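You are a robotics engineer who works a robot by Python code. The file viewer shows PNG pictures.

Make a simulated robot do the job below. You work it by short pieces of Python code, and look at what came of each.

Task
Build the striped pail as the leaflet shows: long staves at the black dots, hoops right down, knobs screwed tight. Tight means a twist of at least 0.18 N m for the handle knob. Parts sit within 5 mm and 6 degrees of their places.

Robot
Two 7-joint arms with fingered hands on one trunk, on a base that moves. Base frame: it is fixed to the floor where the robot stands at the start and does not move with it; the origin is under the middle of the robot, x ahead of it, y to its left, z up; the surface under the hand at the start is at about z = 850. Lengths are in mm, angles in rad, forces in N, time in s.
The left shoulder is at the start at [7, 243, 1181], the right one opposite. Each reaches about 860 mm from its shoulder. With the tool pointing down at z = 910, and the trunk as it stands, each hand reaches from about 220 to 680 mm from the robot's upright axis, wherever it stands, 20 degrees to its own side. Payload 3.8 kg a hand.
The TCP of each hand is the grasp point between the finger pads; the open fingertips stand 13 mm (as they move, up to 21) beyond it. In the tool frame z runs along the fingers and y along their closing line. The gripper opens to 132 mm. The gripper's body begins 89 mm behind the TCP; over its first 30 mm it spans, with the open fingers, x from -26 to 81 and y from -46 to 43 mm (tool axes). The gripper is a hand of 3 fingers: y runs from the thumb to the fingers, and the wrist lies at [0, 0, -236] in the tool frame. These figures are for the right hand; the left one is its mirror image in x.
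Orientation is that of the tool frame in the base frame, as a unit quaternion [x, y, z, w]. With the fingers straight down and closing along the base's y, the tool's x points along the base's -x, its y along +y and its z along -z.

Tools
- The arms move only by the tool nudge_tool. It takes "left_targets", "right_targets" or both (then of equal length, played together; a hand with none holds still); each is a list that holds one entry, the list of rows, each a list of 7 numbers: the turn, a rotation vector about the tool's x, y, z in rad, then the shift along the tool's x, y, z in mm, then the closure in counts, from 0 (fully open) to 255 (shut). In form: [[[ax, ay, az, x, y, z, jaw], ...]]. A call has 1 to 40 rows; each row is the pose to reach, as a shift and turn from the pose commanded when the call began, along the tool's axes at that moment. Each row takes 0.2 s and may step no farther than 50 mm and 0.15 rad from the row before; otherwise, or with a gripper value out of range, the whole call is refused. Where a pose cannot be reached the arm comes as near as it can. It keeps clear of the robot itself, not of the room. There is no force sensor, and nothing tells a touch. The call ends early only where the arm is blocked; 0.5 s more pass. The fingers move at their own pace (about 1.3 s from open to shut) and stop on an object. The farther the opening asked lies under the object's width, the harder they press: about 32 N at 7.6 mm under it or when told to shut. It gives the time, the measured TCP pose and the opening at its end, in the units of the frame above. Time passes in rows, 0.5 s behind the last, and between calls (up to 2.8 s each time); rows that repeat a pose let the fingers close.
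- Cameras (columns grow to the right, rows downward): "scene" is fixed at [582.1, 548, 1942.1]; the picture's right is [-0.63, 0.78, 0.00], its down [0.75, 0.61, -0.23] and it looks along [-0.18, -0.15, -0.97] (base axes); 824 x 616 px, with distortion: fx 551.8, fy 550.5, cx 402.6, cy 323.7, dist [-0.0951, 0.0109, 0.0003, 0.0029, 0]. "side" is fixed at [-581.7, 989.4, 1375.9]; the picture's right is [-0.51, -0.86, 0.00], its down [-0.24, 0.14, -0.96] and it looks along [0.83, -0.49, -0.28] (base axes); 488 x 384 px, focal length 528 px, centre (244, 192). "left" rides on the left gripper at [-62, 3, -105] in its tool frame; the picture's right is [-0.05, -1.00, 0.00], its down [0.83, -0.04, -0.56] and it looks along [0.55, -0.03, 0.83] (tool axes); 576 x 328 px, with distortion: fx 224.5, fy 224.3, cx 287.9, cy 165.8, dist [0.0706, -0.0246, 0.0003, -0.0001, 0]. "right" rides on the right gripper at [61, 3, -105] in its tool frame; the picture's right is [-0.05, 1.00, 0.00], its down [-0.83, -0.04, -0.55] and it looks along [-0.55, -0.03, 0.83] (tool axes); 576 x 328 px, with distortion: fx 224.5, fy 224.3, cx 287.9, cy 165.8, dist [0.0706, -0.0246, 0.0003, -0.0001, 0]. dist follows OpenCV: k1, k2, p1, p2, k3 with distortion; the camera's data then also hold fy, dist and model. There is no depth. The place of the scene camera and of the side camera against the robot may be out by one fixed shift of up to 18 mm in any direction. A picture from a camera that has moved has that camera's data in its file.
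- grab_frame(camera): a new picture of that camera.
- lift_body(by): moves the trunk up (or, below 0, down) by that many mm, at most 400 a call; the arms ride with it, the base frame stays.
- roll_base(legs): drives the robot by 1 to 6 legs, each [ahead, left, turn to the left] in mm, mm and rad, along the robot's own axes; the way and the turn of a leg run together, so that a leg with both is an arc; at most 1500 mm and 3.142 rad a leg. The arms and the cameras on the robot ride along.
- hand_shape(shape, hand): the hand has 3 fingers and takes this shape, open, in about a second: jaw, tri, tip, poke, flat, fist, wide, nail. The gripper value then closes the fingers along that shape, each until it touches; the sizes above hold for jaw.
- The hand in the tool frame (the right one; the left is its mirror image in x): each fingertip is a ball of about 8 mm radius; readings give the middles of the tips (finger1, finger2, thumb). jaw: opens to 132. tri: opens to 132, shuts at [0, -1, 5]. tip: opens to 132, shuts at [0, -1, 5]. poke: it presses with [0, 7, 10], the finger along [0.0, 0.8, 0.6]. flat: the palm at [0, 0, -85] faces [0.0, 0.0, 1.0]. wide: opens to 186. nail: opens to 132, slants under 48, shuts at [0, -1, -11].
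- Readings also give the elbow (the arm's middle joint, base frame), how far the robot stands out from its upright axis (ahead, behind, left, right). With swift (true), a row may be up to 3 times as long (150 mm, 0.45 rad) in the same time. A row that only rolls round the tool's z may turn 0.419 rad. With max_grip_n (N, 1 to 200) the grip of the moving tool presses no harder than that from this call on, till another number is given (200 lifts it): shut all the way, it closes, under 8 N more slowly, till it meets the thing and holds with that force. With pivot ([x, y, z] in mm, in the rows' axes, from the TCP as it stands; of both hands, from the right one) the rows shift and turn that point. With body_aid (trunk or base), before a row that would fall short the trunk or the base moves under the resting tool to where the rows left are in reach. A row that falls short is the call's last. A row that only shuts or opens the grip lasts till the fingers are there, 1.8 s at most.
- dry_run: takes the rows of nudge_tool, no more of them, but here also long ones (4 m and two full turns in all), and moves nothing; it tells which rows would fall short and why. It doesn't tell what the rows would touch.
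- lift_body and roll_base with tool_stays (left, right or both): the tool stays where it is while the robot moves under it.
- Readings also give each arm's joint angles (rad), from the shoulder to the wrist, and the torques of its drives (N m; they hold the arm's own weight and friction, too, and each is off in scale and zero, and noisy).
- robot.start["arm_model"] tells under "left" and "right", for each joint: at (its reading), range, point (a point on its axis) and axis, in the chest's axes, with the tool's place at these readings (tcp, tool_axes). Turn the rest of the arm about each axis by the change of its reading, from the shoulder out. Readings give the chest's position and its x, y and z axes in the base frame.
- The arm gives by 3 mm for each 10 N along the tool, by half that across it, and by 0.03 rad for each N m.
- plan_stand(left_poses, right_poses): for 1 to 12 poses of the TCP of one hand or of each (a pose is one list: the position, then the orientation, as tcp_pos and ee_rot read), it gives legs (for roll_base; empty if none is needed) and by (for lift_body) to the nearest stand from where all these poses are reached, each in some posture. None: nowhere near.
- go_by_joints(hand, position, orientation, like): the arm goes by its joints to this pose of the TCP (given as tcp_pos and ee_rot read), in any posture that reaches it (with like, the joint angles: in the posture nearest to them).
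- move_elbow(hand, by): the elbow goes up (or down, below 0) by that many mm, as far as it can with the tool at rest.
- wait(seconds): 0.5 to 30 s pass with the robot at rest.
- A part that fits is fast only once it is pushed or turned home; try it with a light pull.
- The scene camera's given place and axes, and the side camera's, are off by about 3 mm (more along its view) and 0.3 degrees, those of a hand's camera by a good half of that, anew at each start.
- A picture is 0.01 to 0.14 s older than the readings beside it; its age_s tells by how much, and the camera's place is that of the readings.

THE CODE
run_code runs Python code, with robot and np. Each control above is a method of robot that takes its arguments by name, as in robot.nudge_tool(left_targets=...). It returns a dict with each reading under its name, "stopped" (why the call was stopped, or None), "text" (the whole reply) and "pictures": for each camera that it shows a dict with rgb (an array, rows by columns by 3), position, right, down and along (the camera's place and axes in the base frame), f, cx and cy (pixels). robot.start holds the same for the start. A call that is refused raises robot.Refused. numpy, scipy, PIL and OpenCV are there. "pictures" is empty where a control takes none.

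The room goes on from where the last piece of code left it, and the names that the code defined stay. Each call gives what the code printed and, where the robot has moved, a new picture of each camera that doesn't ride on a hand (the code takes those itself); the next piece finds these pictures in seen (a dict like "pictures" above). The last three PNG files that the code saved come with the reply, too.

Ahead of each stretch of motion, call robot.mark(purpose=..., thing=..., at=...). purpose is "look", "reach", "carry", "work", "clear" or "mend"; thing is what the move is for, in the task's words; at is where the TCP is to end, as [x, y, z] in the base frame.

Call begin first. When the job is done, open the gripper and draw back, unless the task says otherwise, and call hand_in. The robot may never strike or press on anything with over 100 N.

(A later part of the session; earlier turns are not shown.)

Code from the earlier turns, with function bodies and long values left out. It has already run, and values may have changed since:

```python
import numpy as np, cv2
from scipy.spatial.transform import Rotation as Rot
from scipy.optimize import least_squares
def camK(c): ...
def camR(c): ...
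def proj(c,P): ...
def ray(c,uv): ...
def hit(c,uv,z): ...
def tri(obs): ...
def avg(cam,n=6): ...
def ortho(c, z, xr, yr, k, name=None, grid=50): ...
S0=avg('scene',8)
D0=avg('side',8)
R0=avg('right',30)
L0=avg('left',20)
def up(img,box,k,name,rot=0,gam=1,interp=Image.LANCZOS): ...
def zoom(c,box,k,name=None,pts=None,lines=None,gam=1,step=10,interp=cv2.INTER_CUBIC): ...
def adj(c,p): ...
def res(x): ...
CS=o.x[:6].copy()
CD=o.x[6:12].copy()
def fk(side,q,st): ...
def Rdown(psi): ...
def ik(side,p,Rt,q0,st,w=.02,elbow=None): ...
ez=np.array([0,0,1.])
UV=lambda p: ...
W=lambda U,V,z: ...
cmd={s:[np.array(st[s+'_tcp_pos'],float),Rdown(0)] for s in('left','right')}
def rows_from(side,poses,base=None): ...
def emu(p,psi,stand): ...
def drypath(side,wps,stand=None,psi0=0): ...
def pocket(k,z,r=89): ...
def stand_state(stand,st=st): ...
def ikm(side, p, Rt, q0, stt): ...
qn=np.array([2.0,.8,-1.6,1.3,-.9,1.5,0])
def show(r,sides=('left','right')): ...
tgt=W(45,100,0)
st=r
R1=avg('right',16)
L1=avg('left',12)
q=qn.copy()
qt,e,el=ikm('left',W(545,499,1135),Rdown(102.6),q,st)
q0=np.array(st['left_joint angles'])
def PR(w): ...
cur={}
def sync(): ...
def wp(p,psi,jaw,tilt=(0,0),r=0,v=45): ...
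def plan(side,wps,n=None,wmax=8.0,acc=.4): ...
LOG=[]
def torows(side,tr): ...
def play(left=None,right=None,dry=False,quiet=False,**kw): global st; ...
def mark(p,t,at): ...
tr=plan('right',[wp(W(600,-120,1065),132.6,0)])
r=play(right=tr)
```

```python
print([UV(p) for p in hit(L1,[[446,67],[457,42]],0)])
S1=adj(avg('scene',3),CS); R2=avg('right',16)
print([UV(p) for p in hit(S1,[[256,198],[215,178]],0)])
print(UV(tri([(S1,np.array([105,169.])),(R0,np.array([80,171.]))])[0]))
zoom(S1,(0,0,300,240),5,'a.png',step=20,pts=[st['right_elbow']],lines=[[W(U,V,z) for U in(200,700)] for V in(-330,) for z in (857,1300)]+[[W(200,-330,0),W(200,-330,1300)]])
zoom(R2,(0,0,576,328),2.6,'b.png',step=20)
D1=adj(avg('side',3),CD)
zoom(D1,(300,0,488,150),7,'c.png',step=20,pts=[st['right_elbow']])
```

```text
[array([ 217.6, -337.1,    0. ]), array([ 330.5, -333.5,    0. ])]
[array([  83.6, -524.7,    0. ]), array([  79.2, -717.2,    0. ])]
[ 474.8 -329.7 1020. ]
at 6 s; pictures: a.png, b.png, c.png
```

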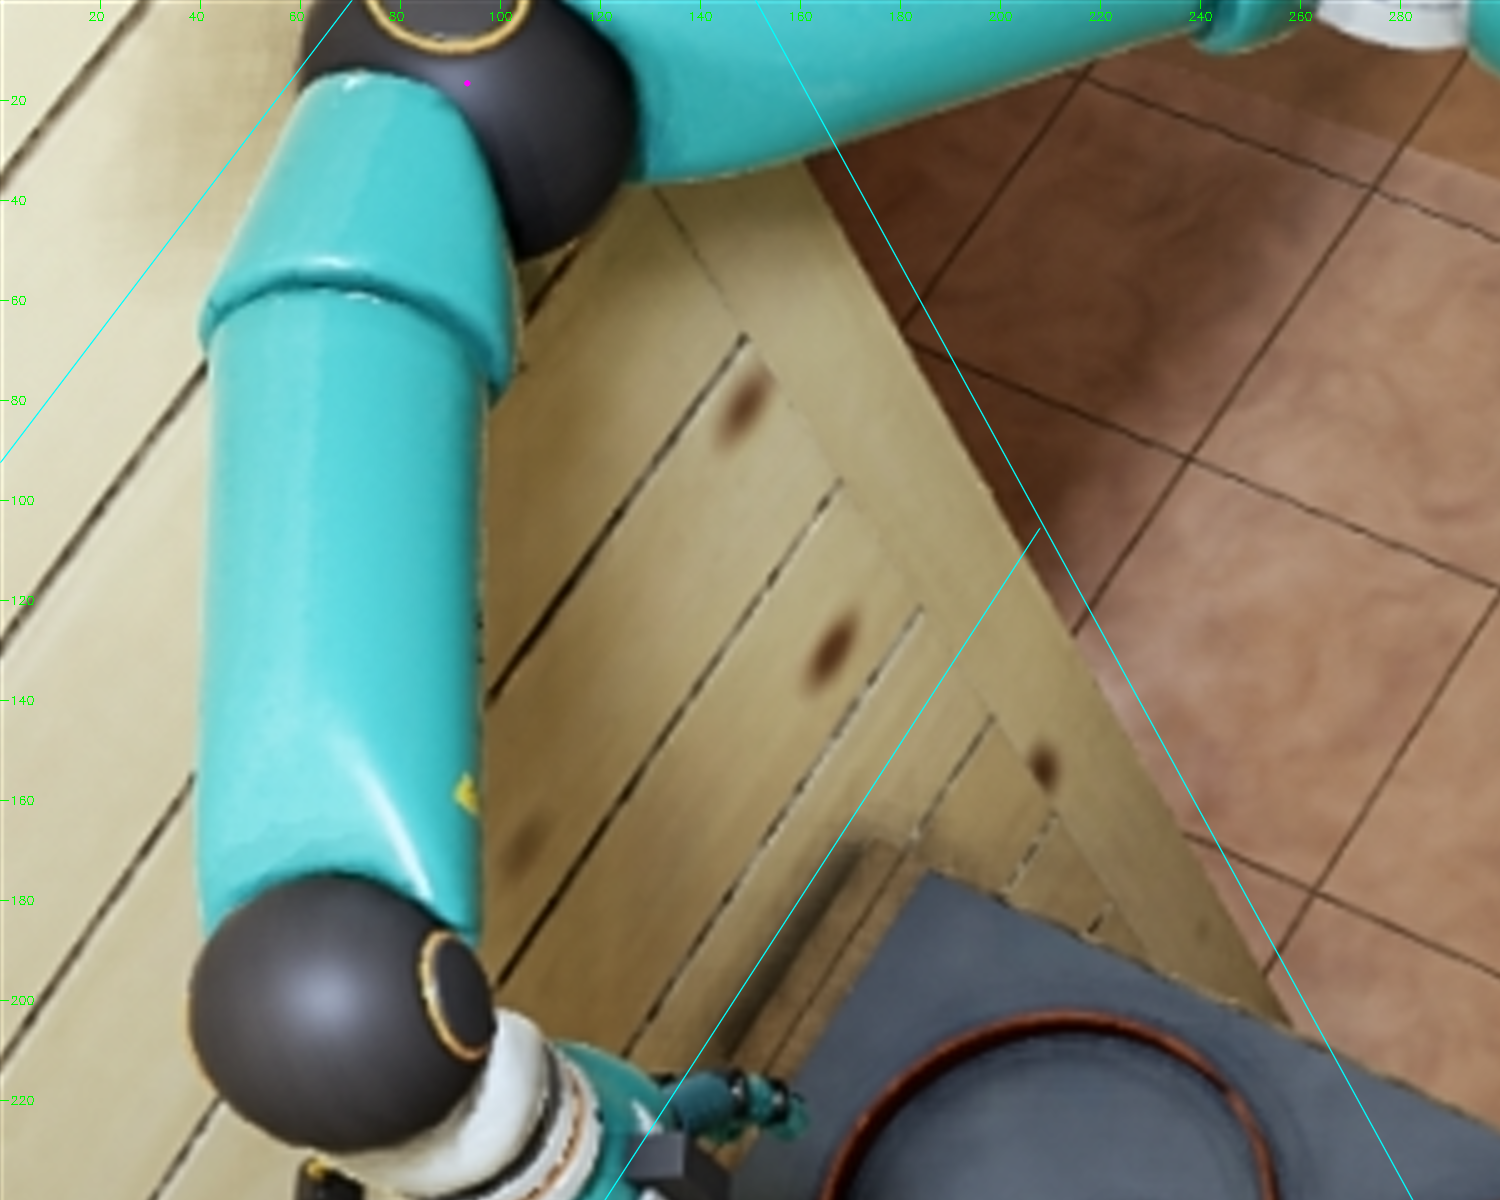

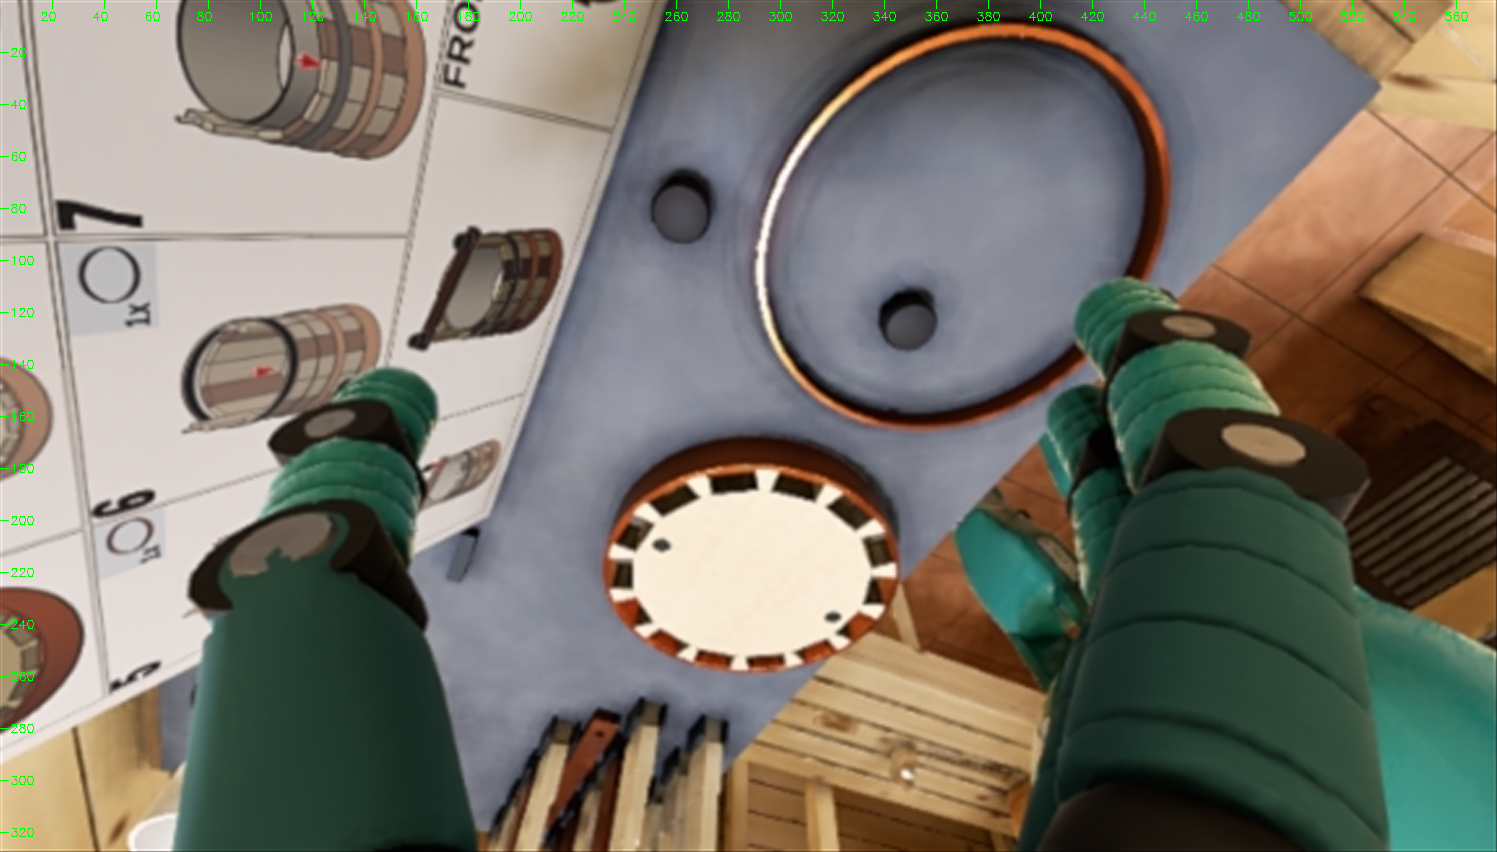

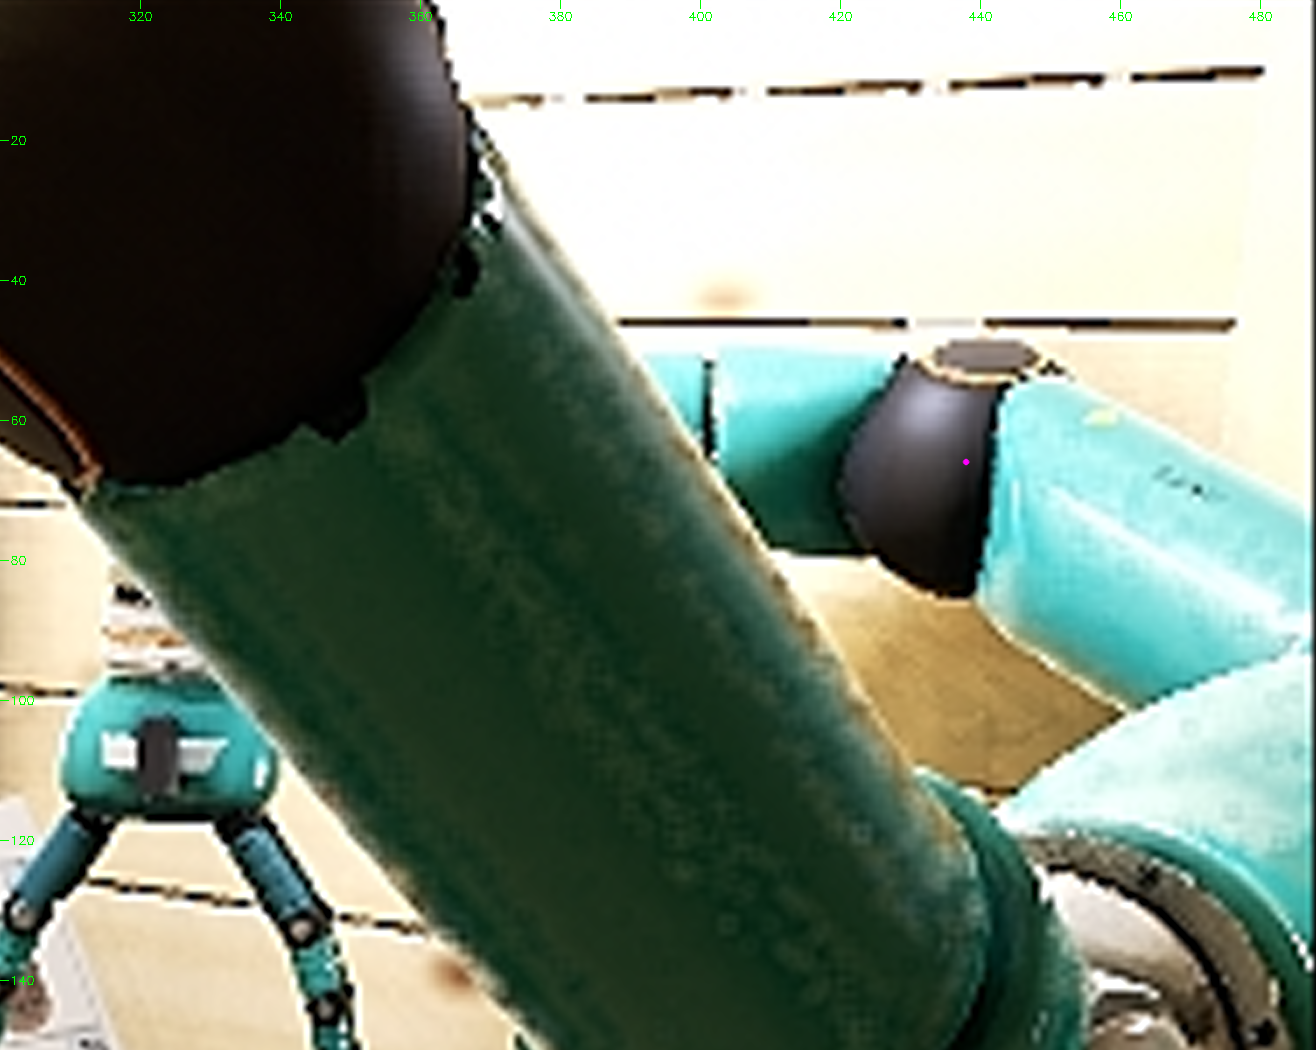

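```python
mark('mend','right elbow clear of the wall',cur['right'])
r=robot.move_elbow(hand='right',by=55); st=r; show(r,('right',)); print(r['right_joint torques'])
R2=avg('right',16)
q=qn.copy(); q[6]=.4
goal=W(545,505,1170)
qt,e,el=ikm('left',goal,Rdown(102.6),q,st); print(qt,e,el)
q0=np.array(st['left_joint angles'])
for t in np.linspace(0,1,11):
    p,Rm,pts=fk('left',q0+(qt-q0)*t,st); print(UV(p),[UV(p+Rm@np.array(a)) for a in([0,75,13],[0,-75,13])])
```

```text
t 7.4 stopped None base [8.5, 109.7, 0.262] chest [-10.8, 106.7, 1183.8]
right UV [ 601.8 -120.1 1064.8] err [ 1.8  0.3 -0.2] rot [0.15 0.06 0.27] open 131.8 elbow [ 331.7 -237.6 1353.4] q [2.114, 0.939, -2.093, 1.206, -0.888, 1.333, -0.037]
[17.98, 3.54, 5.66, -3.77, -0.1, 0.06, 0.21]
[ 2.125  1.177 -1.868  1.068 -1.057  1.679  0.199] 0.0025613041443205385 [ 127.924  579.882 1359.705]
[ 316.2  501.8 1186.6] [array([ 312.8,  576.7, 1173.5]), array([ 319.6,  426.8, 1173.7])]
[ 329.4  532.4 1184.1] [array([ 309.6,  602.3, 1161.5]), array([ 350.7,  459.4, 1180.9])]
[ 345.9  554.  1172.2] [array([ 312.8,  615.3, 1141.4]), array([ 381.4,  486.9, 1177.8])]
[ 367.2  564.7 1154.4] [array([ 323.5,  615.8, 1118.7]), array([ 413.6,  505.4, 1165.6])]
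[ 392.8  564.2 1134.9] [array([ 340.4,  605.7, 1098.4]), array([ 447.6,  512.9, 1147.5])]
[ 421.1  554.5 1117.7] [array([ 361.5,  588. , 1084.1]), array([ 482.2,  510.3, 1127.7])]
[ 449.9  539.2 1106. ] [array([ 384.6,  566.5, 1078. ]), array([ 515.7,  501.2, 1110.4])]
[ 477.5  522.7 1102.6] [array([ 407.8,  544.7, 1081.2]), array([ 546.7,  491.2, 1099.8])]
[ 503.   509.7 1110. ] [array([ 430.2,  526. , 1094.7]), array([ 574.7,  486.1, 1100.4])]
[ 525.9  503.3 1131.3] [array([ 451.3,  512.4, 1119.4]), array([ 599.6,  490.2, 1117.5])]
[ 545.  505. 1170.] [array([ 470.,  505., 1157.]), array([ 620.,  505., 1157.])]
at 7 s; pictures: scene, side
```

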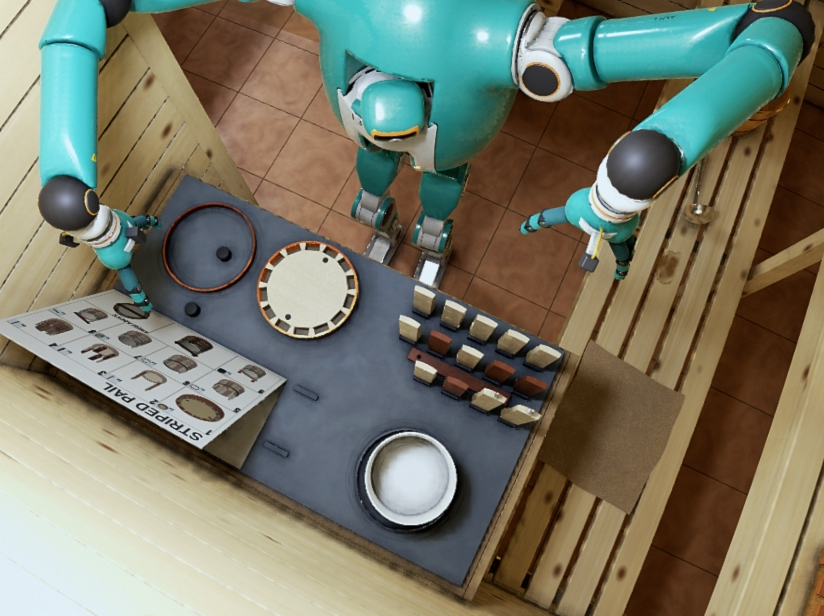

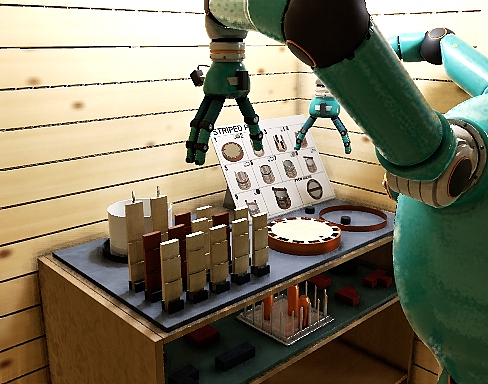

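```python
goal=W(540,503,1185)
qt,e,el=ikm('left',goal,Rdown(102.6),qt,st)
mark('reach','long stave',W(545,499,1035))
r=robot.go_by_joints(hand='left',position=[float(a) for a in goal],orientation=[float(a) for a in Rdown(102.6).as_quat()],like=[float(a) for a in qt]); st=r
cur['left']=np.r_[goal,102.6,0,0,0]; sync(); show(r)
L2=avg('left',16)
zoom(L2,(0,0,576,328),2.6,'a.png',step=20)
```

```text
t 12.0 stopped None base [8.5, 109.7, 0.262] chest [-10.0, 105.5, 1184.7]
left UV [ 539.8  503.3 1185.3] err [-0.3  0.2  0.3] rot [ 0.04 -0.32 -0.26] open 131.8 elbow [ 247.9  539.7 1368.3] q [2.152, 1.183, -1.869, 1.07, -1.054, 1.703, 0.201]
right UV [ 601.6 -121.  1065.2] err [ 1.8 -0.7  0.2] rot [ 0.21 -0.09  0.27] open 131.8 elbow [ 332.7 -240.7 1352.7] q [2.112, 0.939, -2.093, 1.204, -0.888, 1.333, -0.038]
at 12 s; pictures: scene, side, a.png
```

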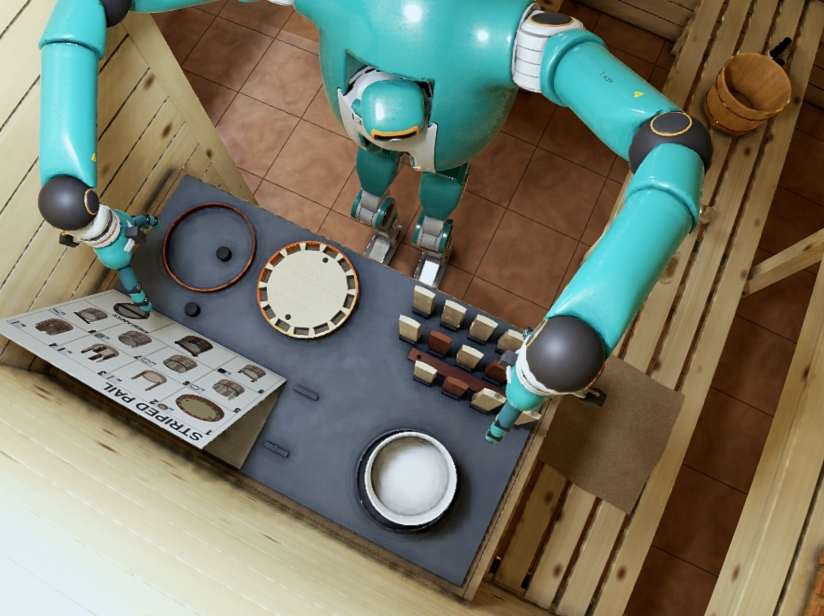

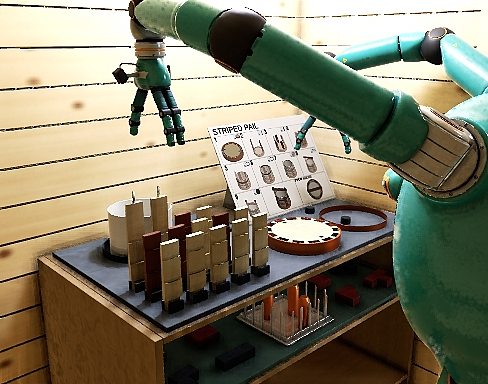

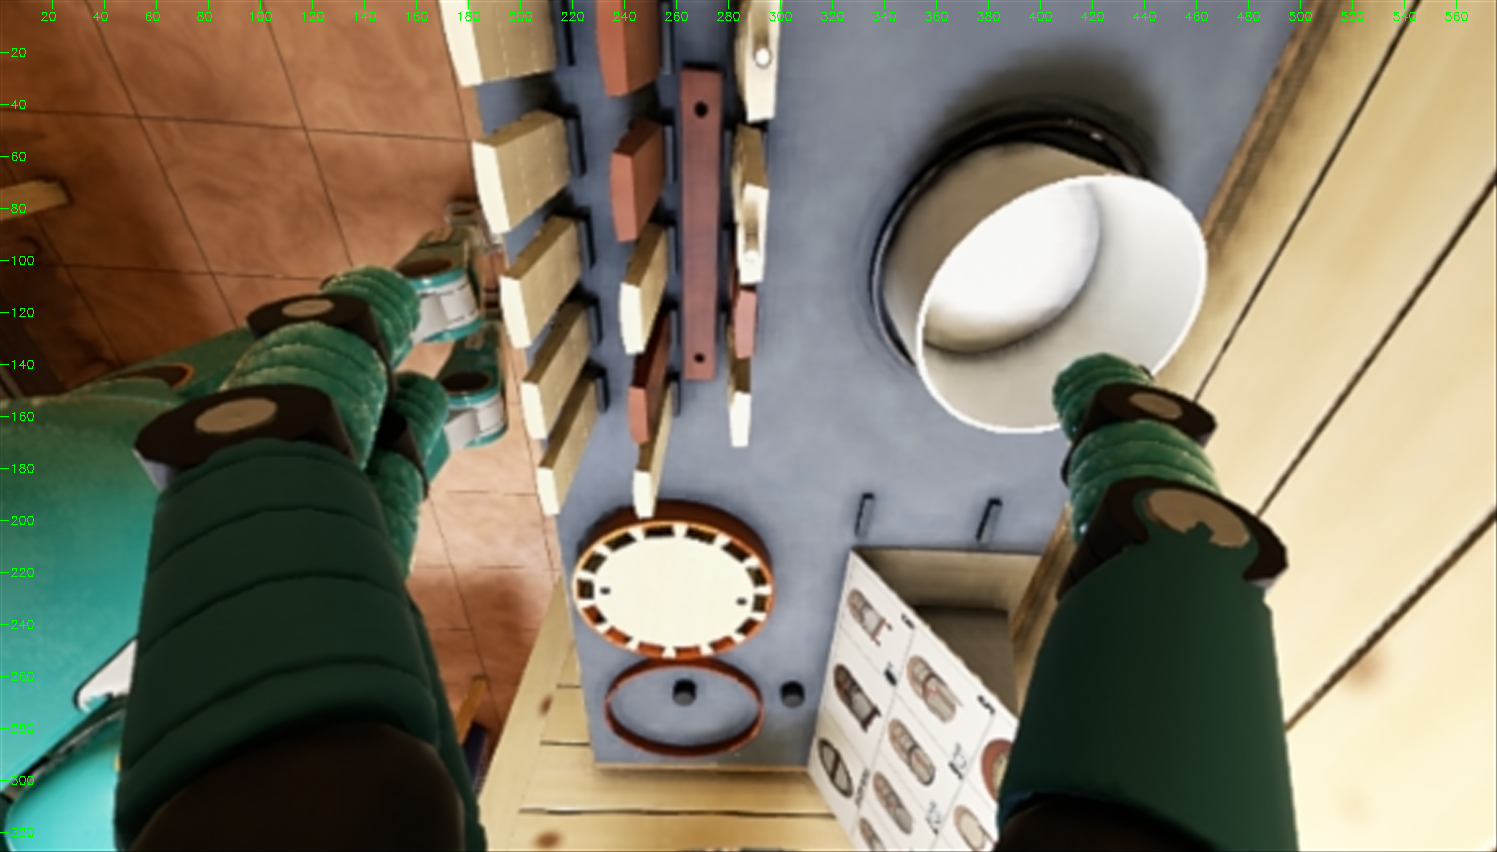

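```python
from scipy.ndimage import map_coordinates, gaussian_filter
VIEWS={}
def addview(name,c,kind,st_=None,use=('base','rack')):
    c=dict(c)
    if kind in 'LR' and st_ is not None:
        s='left' if kind=='L' else 'right'
        Rr=Rot.from_quat(st_[s+'_ee_rot']); off=np.array([-61.75,3.3,-105.2]) if kind=='L' else np.array([61.75,3.3,-105.0])
        c['position']=(c['position']+np.array(st_[s+'_tcp_pos'])+Rr.apply(off))/2
    rgb=c['rgb'].astype(float)
    ch=gaussian_filter(rgb[...,0]*.7+rgb[...,1]*.3,.5)
    green=cv2.dilate(((rgb[...,1]>rgb[...,0]*1.25+6)&(rgb[...,1]>rgb[...,2]*.85)).astype(np.uint8),np.ones((9,9)))
    VIEWS[name]=dict(c=c,kind=kind,ch=ch,mask=green,use=use)
st1=[x for x in [r]][0]
addview('S0',S0,'S');addview('D0',D0,'D',use=('rack',))
addview('R0',R0,'R',robot.start,use=('base',));addview('L0',L0,'L',robot.start)
addview('R1',R1,'R');addview('R2',R2,'R',use=('base',));addview('L2',L2,'L',st)
SL={'F1':(424,318.5),'F2':(424,378.5),'F3':(424,438.5),'F4':(424,498.5),'F5':(424,558.5),'M1':(484,318.5),'M2':(484,378.5),'M3':(484,438.5),'M4':(484,498.5),'M5':(484,558.5),'B1':(544,378.5),'B2':(544,438.5),'LB':(544,498.5),'LA':(544,558.5)}
PAR=dict(bx=454.8,by=201,bz=891,byaw=8.2,rin=81.5,rout=95.5,phw=15.,zs=1000.,zl=1052.,ryaw=12.6,sa=18.,sb=20.,st=8.5,sbulge=2.2,biasS=0,biasD=0,biasL=0,biasR=0)
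for n,(U,V) in SL.items(): PAR[n+'U']=U+4.5; PAR[n+'V']=V   # U of inner (flat) face
for k in 'SDLR':
    for i in range(6): PAR['c%s%d'%(k,i)]={'S':CS,'D':CD}.get(k,np.zeros(6))[i]
def camof(name,P):
    V=VIEWS[name]; k=V['kind']; p=np.array([P['c%s%d'%(k,i)] for i in range(6)]); c=V['c']
    if k in 'LR':
        Rc=camR(c).T; p=np.r_[Rc@p[:3],Rc@p[3:]]+np.array([P.get('v%s_%d'%(name,i),0) for i in range(6)])
    return adj(c,p)
def seg(a,b,n,inw,m=.18):
    t=np.linspace(m,1-m,n)[:,None]; P=a+(b-a)*t; return P,np.tile((b-a)/np.linalg.norm(b-a),(n,1)),np.tile(inw,(n,1))
def base_edges(P,ks=range(14)):
    out=[]
    for k in ks:
        a=np.radians(P['byaw']+k*360/14); n=np.array([np.cos(a),np.sin(a),0]); t=np.array([-n[1],n[0],0]); c=np.array([P['bx'],P['by'],P['bz']])
        f=lambda r_,w:c+n*r_+t*w
        h=P['phw']
        out+=[seg(f(P['rin'],-h),f(P['rin'],h),5,-n),seg(f(P['rin'],h),f(P['rout'],h),3,t,.28),seg(f(P['rin'],-h),f(P['rout'],-h),3,-t,.28)]
    return [np.concatenate(x) for x in zip(*out)]   # third = direction to the bright side
def top_edges(c,n,P):
    t=np.array([-n[1],n[0],0]); f=lambda r_,w:c+n*r_+t*w; a,b,h,g=P['sa'],P['sb'],P['st'],P['sbulge']
    out=[seg(f(0,-a),f(0,a),6,n,.12),seg(f(0,a),f(h,b),2,-t,.35),seg(f(0,-a),f(h,-b),2,t,.35)]
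    w=np.linspace(-.8,.8,6)*b
    out.append((np.array([f(h+g*(1-(x/b)**2),x) for x in w]),np.tile(t,(6,1)),np.tile(-n,(6,1))))
    return out
def rack_edges(P,names=None):
    a=np.radians(P['ryaw']); n=-np.array([np.cos(a),np.sin(a),0]); out=[]
    for s in names or SL: out+=top_edges(W(P[s+'U'],P[s+'V'],P['zl'] if s[0]=='L' else P['zs']),n,P)
    return [np.concatenate(x) for x in zip(*out)]
MODELS={'base':base_edges,'rack':rack_edges}
def measure(V,c,E,rng=2.5,thr=7,pol=1):
    X,T,B=E; uv=proj(c,X); tv=proj(c,X+T*.5)-uv; bv=proj(c,X+B*.5)-uv
    ln=np.linalg.norm(tv,axis=1,keepdims=True)+1e-9; tv/=ln; nv=np.c_[-tv[:,1],tv[:,0]]; nv*=np.sign((nv*bv).sum(1)+1e-12)[:,None]
    H,Wd=V['ch'].shape; ok=(uv[:,0]>4)&(uv[:,0]<Wd-5)&(uv[:,1]>4)&(uv[:,1]<H-5)
    s=np.arange(-rng-.5,rng+.51,.1); Q=uv[:,None]+nv[:,None]*s[None,:,None]
    I=sum(map_coordinates(V['ch'],[Q[...,1]+d*tv[:,1:2],Q[...,0]+d*tv[:,0:1]],order=3,mode='nearest') for d in(-.5,.5))/2
    G=(I[:,10:]-I[:,:-10]); G=G*pol if pol else np.abs(G); ss=s[5:-5]
    j=G.argmax(1); g=G.max(1); ok&=(j>0)&(j<len(ss)-1)&(g>thr)
    ui=np.clip(uv.round().astype(int),0,[Wd-1,H-1]); ok&=V['mask'][ui[:,1],ui[:,0]]==0
    return ok,uv+nv*ss[j][:,None],nv,g
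PRI={}
for k,(a,b) in {'S':(10,.005),'D':(10,.005),'L':(1.5,.003),'R':(1.5,.003)}.items():
    for i in range(6): PRI['c%s%d'%(k,i)]=(0,a if i<3 else b)
    PRI['bias'+k]=(0,.3)
def getE(m,P,cache):
    if m not in cache: cache[m]=MODELS[m[0]](P,*m[1:]) if isinstance(m,tuple) else MODELS[m](P)
    return cache[m]
def fit(free,views,P,rngs=(3,2,1.5),verbose=True,pri=None):
    P=dict(P); pri={**PRI,**(pri or {})}; free=list(free)
    for vn in views:
        if VIEWS[vn]['kind'] in 'LR' and 'NOVIEW' not in free:
            for i in range(6):
                k='v%s_%d'%(vn,i); P.setdefault(k,0.); pri[k]=(0,.5 if i<3 else .001); free.append(k)
    free=[f for f in free if f!='NOVIEW']
    for rng in rngs:
        M=[];cache={}
        for vn in views:
            c=camof(vn,P)
            for m in VIEWS[vn]['use']:
                ok,q,nv,g=measure(VIEWS[vn],c,getE(m,P,cache),rng); M.append((vn,m,ok,q[ok],nv[ok]))
        def f(x,split=False):
            Q=dict(P);Q.update(zip(free,x)); cache={}; out=[]; cs={vn:camof(vn,Q) for vn in views}
            for vn,m,ok,q,nv in M:
                kd=VIEWS[vn]['kind']
                d=((proj(cs[vn],getE(m,Q,cache)[0][ok])-q)*nv).sum(1)-Q['bias'+kd]
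                out.append(d)
            if split: return out
            d=np.concatenate([o/(.6 if VIEWS[mm[0]]['kind']=='D' else .35) for o,mm in zip(out,M)]); d=np.sign(d)*np.sqrt(np.log1p(d*d))
            return np.r_[d,[(Q[k]-pri[k][0])/pri[k][1] for k in free if k in pri]]
        x0=np.array([P[k] for k in free],float)
        sc=np.array([.002 if (k[0] in 'cv' and k[-1] in '345') else 1. for k in free])
        o=least_squares(lambda y:f(x0+y*sc),np.zeros(len(x0)),diff_step=None,max_nfev=12,method='trf'); P.update(zip(free,x0+o.x*sc))
    if verbose:
        for (vn,m,ok,_,_),d in zip(M,f(np.array([P[k] for k in free]),True)): print(vn,m,ok.sum(),'med|d|',np.median(np.abs(d)).round(2) if len(d) else None)
    try: P['_sd']=dict(zip(free,np.sqrt(np.diag(np.linalg.pinv(o.jac.T@o.jac)))*sc))
    except Exception: pass
    return P
import time;t0=time.time()
P1=fit(list(PAR),list(VIEWS),PAR)
print(time.time()-t0); print({k:(round(P1[k],4 if k[0]=='c' else 2),round(P1['_sd'][k],3)) for k in PAR})
def ov(vn,P,box,k,name,**kw):
    cache={}; pts=np.concatenate([getE(m,P,cache)[0] for m in VIEWS[vn]['use']]); zoom(camof(vn,P),box,k,name,pts=pts,**kw)
ov('L2',P1,(160,0,340,260),5,'a.png'); ov('R1',P1,(150,0,576,170),3.6,'b.png')
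```

```text
S0 base 70 med|d| 0.08
S0 rack 218 med|d| 0.08
D0 rack 221 med|d| 0.15
R0 base 67 med|d| 0.07
L0 base 8 med|d| 0.08
L0 rack 86 med|d| 0.1
R1 base 70 med|d| 0.07
R1 rack 120 med|d| 0.09
R2 base 70 med|d| 0.07
L2 base 70 med|d| 0.12
L2 rack 203 med|d| 0.11
code19:93: RuntimeWarning: invalid value encountered in sqrt
  try: P['_sd']=dict(zip(free,np.sqrt(np.diag(np.linalg.pinv(o.jac.T@o.jac)))*sc))
10.473381996154785
{'bx': (np.float64(454.13), np.float64(0.401)), 'by': (np.float64(200.15), np.float64(0.375)), 'bz': (np.float64(893.06), np.float64(1.222)), 'byaw': (np.float64(8.21), np.float64(0.49)), 'rin': (np.float64(79.47), np.float64(0.169)), 'rout': (np.float64(46.12), np.float64(nan)), 'phw': (np.float64(31.04), np.float64(151.217)), 'zs': (np.float64(1001.87), np.float64(1.155)), 'zl': (np.float64(1051.83), np.float64(1.156)), 'ryaw': (np.float64(12.44), np.float64(0.147)), 'sa': (np.float64(17.91), np.float64(0.168)), 'sb': (np.float64(19.69), np.float64(0.185)), 'st': (np.float64(8.58), np.float64(0.18)), 'sbulge': (np.float64(2.08), np.float64(0.125)), 'biasS': (np.float64(0.12), np.float64(0.054)), 'biasD': (np.float64(0.16), np.float64(0.047)), 'biasL': (np.float64(0.19), np.float64(0.065)), 'biasR': (np.float64(0.22), np.float64(0.082)), 'F1U': (np.float64(427.14), np.float64(0.376)), 'F1V': (np.float64(318.37), np.float64(0.412)), 'F2U': (np.float64(427.26), np.float64(0.401)), 'F2V': (np.float64(378.4), np.float64(0.425)), 'F3U': (np.float64(427.32), np.float64(0.433)), 'F3V': (np.float64(438.35), np.float64(0.464)), 'F4U': (np.float64(427.51), np.float64(0.478)), 'F4V': (np.float64(498.3), np.float64(0.524)), 'F5U': (np.float64(427.73), np.float64(0.526)), 'F5V': (np.float64(558.26), np.float64(0.604)), 'M1U': (np.float64(487.08), np.float64(0.385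)), 'M1V': (np.float64(318.18), np.float64(0.424)), 'M2U': (np.float64(487.24), np.float64(0.41)), 'M2V': (np.float64(378.19), np.float64(0.44)), 'M3U': (np.float64(487.39), np.float64(0.441)), 'M3V': (np.float64(438.13), np.float64(0.471)), 'M4U': (np.float64(487.47), np.float64(0.484)), 'M4V': (np.float64(498.09), np.float64(0.524)), 'M5U': (np.float64(487.78), np.float64(0.535)), 'M5V': (np.float64(558.53), np.float64(0.606)), 'B1U': (np.float64(547.3), np.float64(0.447)), 'B1V': (np.float64(378.2), np.float64(0.491)), 'B2U': (np.float64(547.41), np.float64(0.472)), 'B2V': (np.float64(437.98), np.float64(0.506)), 'LBU': (np.float64(547.6), np.float64(0.504)), 'LBV': (np.float64(498.02), np.float64(0.523)), 'LAU': (np.float64(547.82), np.float64(0.549)), 'LAV': (np.float64(558.0), np.float64(0.592)), 'cS0': (np.float64(-0.6019), np.float64(1.999)), 'cS1': (np.float64(0.1523), np.float64(2.113)), 'cS2': (np.float64(-10.2103), np.float64(1.818)), 'cS3': (np.float64(0.0003), np.float64(0.002)), 'cS4': (np.float64(-0.0032), np.float64(0.002)), 'cS5': (np.float64(-0.0073), np.float64(0.001)), 'cD0': (np.float64(-3.416), np.float64(3.78)), 'cD1': (np.float64(0.4272), np.float64(3.706)), 'cD2': (np.float64(-5.3837), np.float64(3.317)), 'cD3': (np.float64(-0.001), np.float64(0.002)), 'cD4': (np.float64(0.0019), np.float64(0.002)), 'cD5': (np.float64(0.0024), np.float64(0.003)), 'cL0': (np.float64(0.1435), np.float64(0.586)), 'cL1': (np.float64(1.8786), np.float64(0.763)), 'cL2': (np.float64(-0.6676), np.float64(0.966)), 'cL3': (np.float64(-0.0016), np.float64(0.001)), 'cL4': (np.float64(-0.0002), np.float64(0.001)), 'cL5': (np.float64(-0.0001), np.float64(0.001)), 'cR0': (np.float64(1.6598), np.float64(0.548)), 'cR1': (np.float64(0.1694), np.float64(0.792)), 'cR2': (np.float64(1.6102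), np.float64(0.957)), 'cR3': (np.float64(0.0019), np.float64(0.001)), 'cR4': (np.float64(-0.0025), np.float64(0.001)), 'cR5': (np.float64(-0.001), np.float64(0.001))}
at 12 s; pictures: a.png, b.png
```

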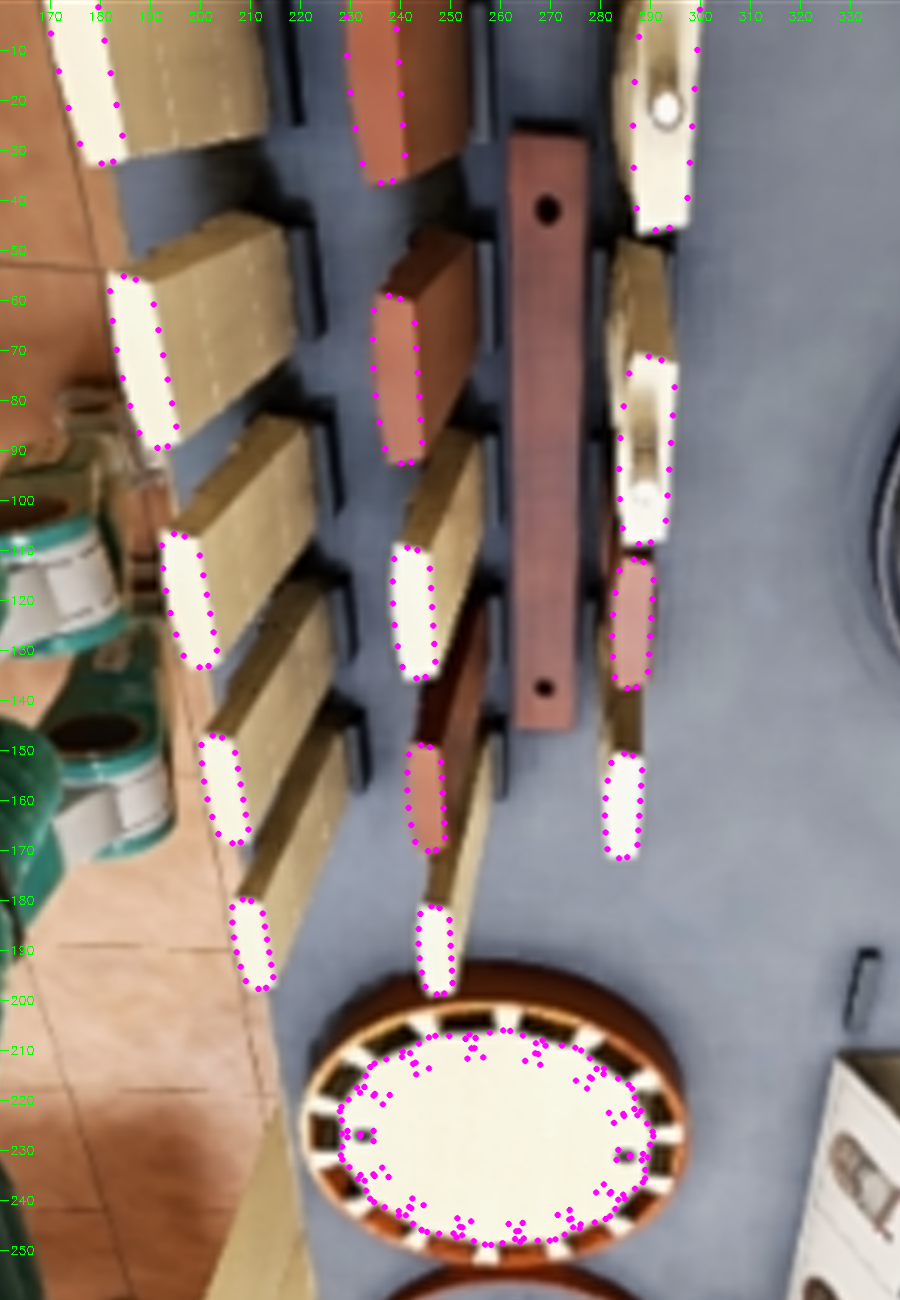

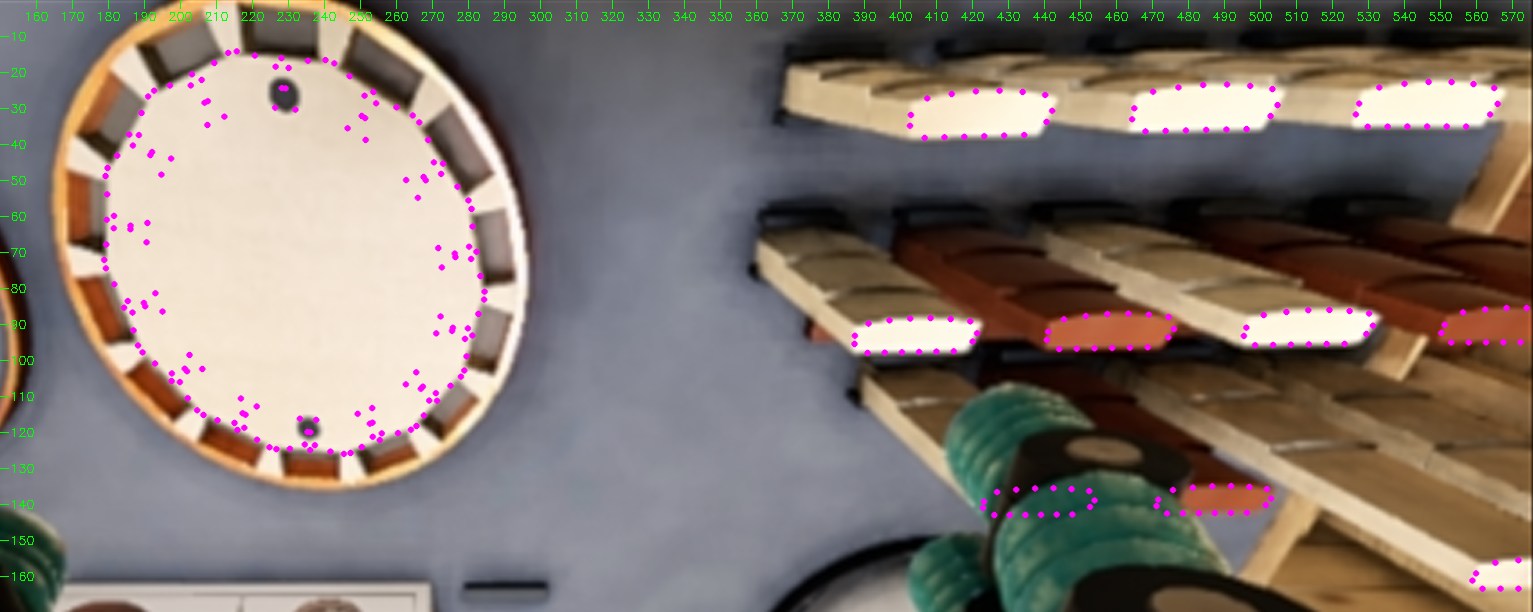

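```python
GI={n:({'F':0,'M':1,'B':2,'L':2}[n[0]], round((SL[n][1]-318.5)/60)) for n in SL}
def slot(n,P,z=None):
    a=np.radians(P['ryaw']); uu=np.array([np.cos(a),np.sin(a),0]); vv=np.array([-uu[1],uu[0],0])
    return W(P['gU'],P['gV'],(P['zl'] if n[0]=='L' else P['zs']) if z is None else z)+uu*60*GI[n][0]+vv*60*GI[n][1]
def rack_edges(P,names=None):
    a=np.radians(P['ryaw']); n=-np.array([np.cos(a),np.sin(a),0]); out=[]
    for s in names or SL: out+=top_edges(slot(s,P),n,P)
    return [np.concatenate(x) for x in zip(*out)]
def rim_edges(P):
    a=np.radians(P['byaw']+np.repeat(np.arange(14),3)*360/14+np.tile([-5,0,5],14)); n=np.c_[np.cos(a),np.sin(a),0*a]; t=np.c_[-n[:,1],n[:,0],0*a]
    c=np.array([P['bx'],P['by'],P['bz']])
    return [np.r_[c+n*P['rimi'],c+n*P['rimo']],np.r_[t,t],np.r_[n,-n]]
MODELS.update(rack=rack_edges,rim=rim_edges)
P=dict(P1); P.update(rout=95,phw=15,gU=427.1,gV=318.3,rimi=95.5,rimo=100,ryaw=12.45)
CAMP=['c%s%d'%(k,i) for k in 'SDLR' for i in range(6)]+['bias'+k for k in 'SDLR']
GEO=['bx','by','bz','byaw','rin','phw','zs','zl','ryaw','sa','sb','st','sbulge','gU','gV']
P=fit(GEO+CAMP,list(VIEWS),P)
def pr(P,keys): print(', '.join('%s=%.*f(%.*f)'%(k,4 if k[0]=='c' and k[-1] in '345' else 2,P[k],4 if k[0]=='c' and k[-1] in '345' else 2,P['_sd'].get(k,0)) for k in keys))
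pr(P,GEO+CAMP)
def circ(c,r_,z,n=90): a=np.linspace(0,2*np.pi,n); return np.c_[c[0]+r_*np.cos(a),c[1]+r_*np.sin(a),np.full(n,z)]
ov('R1',P,(155,0,305,140),9,'b.png',lines=[circ((P['bx'],P['by']),r_,P['bz']) for r_ in(95.5,100)])
```

```text
S0 base 154 med|d| 0.07
S0 rack 220 med|d| 0.08
D0 rack 222 med|d| 0.17
R0 base 138 med|d| 0.06
L0 base 22 med|d| 0.09
L0 rack 86 med|d| 0.13
R1 base 154 med|d| 0.06
R1 rack 120 med|d| 0.15
R2 base 154 med|d| 0.06
L2 base 154 med|d| 0.11
L2 rack 203 med|d| 0.13
bx=454.22(0.37), by=200.26(0.34), bz=893.50(1.15), byaw=8.16(0.07), rin=79.38(0.12), phw=14.82(0.09), zs=1001.90(1.10), zl=1051.91(1.11), ryaw=12.46(0.06), sa=17.84(0.16), sb=19.64(0.17), st=8.51(0.14), sbulge=2.09(0.12), gU=427.11(0.36), gV=318.30(0.38), cS0=-1.01(1.43), cS1=-0.47(1.66), cS2=-10.02(1.37), cS3=0.0009(0.0016), cS4=-0.0037(0.0015), cS5=-0.0075(0.0012), cD0=-3.05(3.50), cD1=0.24(3.54), cD2=-5.45(3.29), cD3=-0.0010(0.0017), cD4=0.0019(0.0024), cD5=0.0024(0.0033), cL0=0.06(0.51), cL1=1.82(0.73), cL2=-0.83(0.93), cL3=-0.0020(0.0010), cL4=0.0004(0.0011), cL5=-0.0001(0.0012), cR0=1.66(0.48), cR1=-0.23(0.72), cR2=1.47(0.94), cR3=0.0006(0.0011), cR4=-0.0026(0.0011), cR5=-0.0001(0.0011), biasS=0.13(0.04), biasD=0.17(0.04), biasL=0.22(0.04), biasR=0.25(0.05)
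at 12 s; pictures: b.png
```

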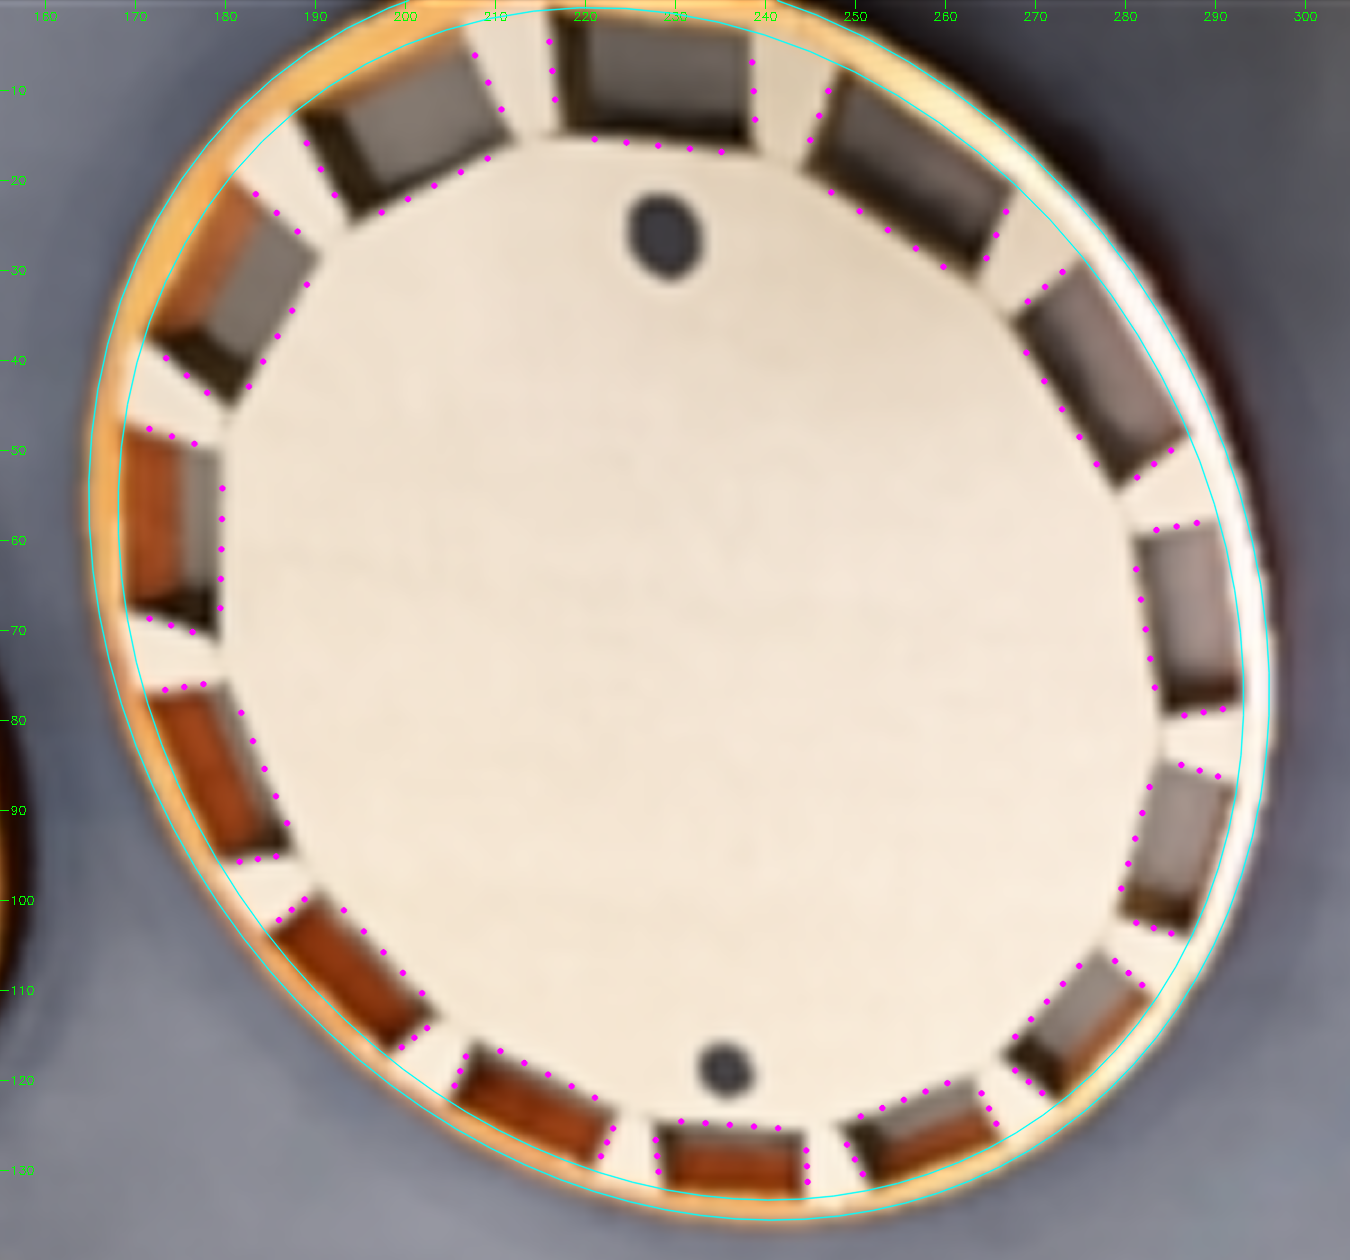

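```python
def stave_wire(c,n,P,L,tw=13,tt=14,th=24,h=(8.5,11,13.5),zs=(28,75)):
    # c: top of inner face centre, n outward
    t=np.array([-n[1],n[0],0]); f=lambda r_,w,z:c+n*r_+t*w-ez*z
    ls=[[f(0,-18,0),f(0,18,0),f(8.5,19.7,0),f(10.6,0,0),f(8.5,-19.7,0),f(0,-18,0)]]
    for s in(-1,1):
        ls+=[[f(0,s*18,0),f(0,s*18,L-th),f(0,s*tw,L-th),f(0,s*tw,L),f(tt,s*tw,L),f(tt,s*tw,L-th),f(h[2],s*21,L-th),f(0,s*18,L-th)]]
    ls+=[[f(tt,-tw,L),f(tt,tw,L)]]
    return ls
nr=-np.array([np.cos(np.radians(P['ryaw'])),np.sin(np.radians(P['ryaw'])),0])
zoom(camof('R2',P),(180,260,300,328),12,'a.png',gam=.7)
zoom(camof('D0',P),(155,235,215,320),14,'b.png',gam=.6,lines=stave_wire(slot('F5',P),nr,P,143))
zoom(camof('R1',P),(350,5,450,125),11,'c.png',gam=.7,lines=stave_wire(slot('F1',P),nr,P,143))
```

```text
at 12 s; pictures: a.png, b.png, c.png
```

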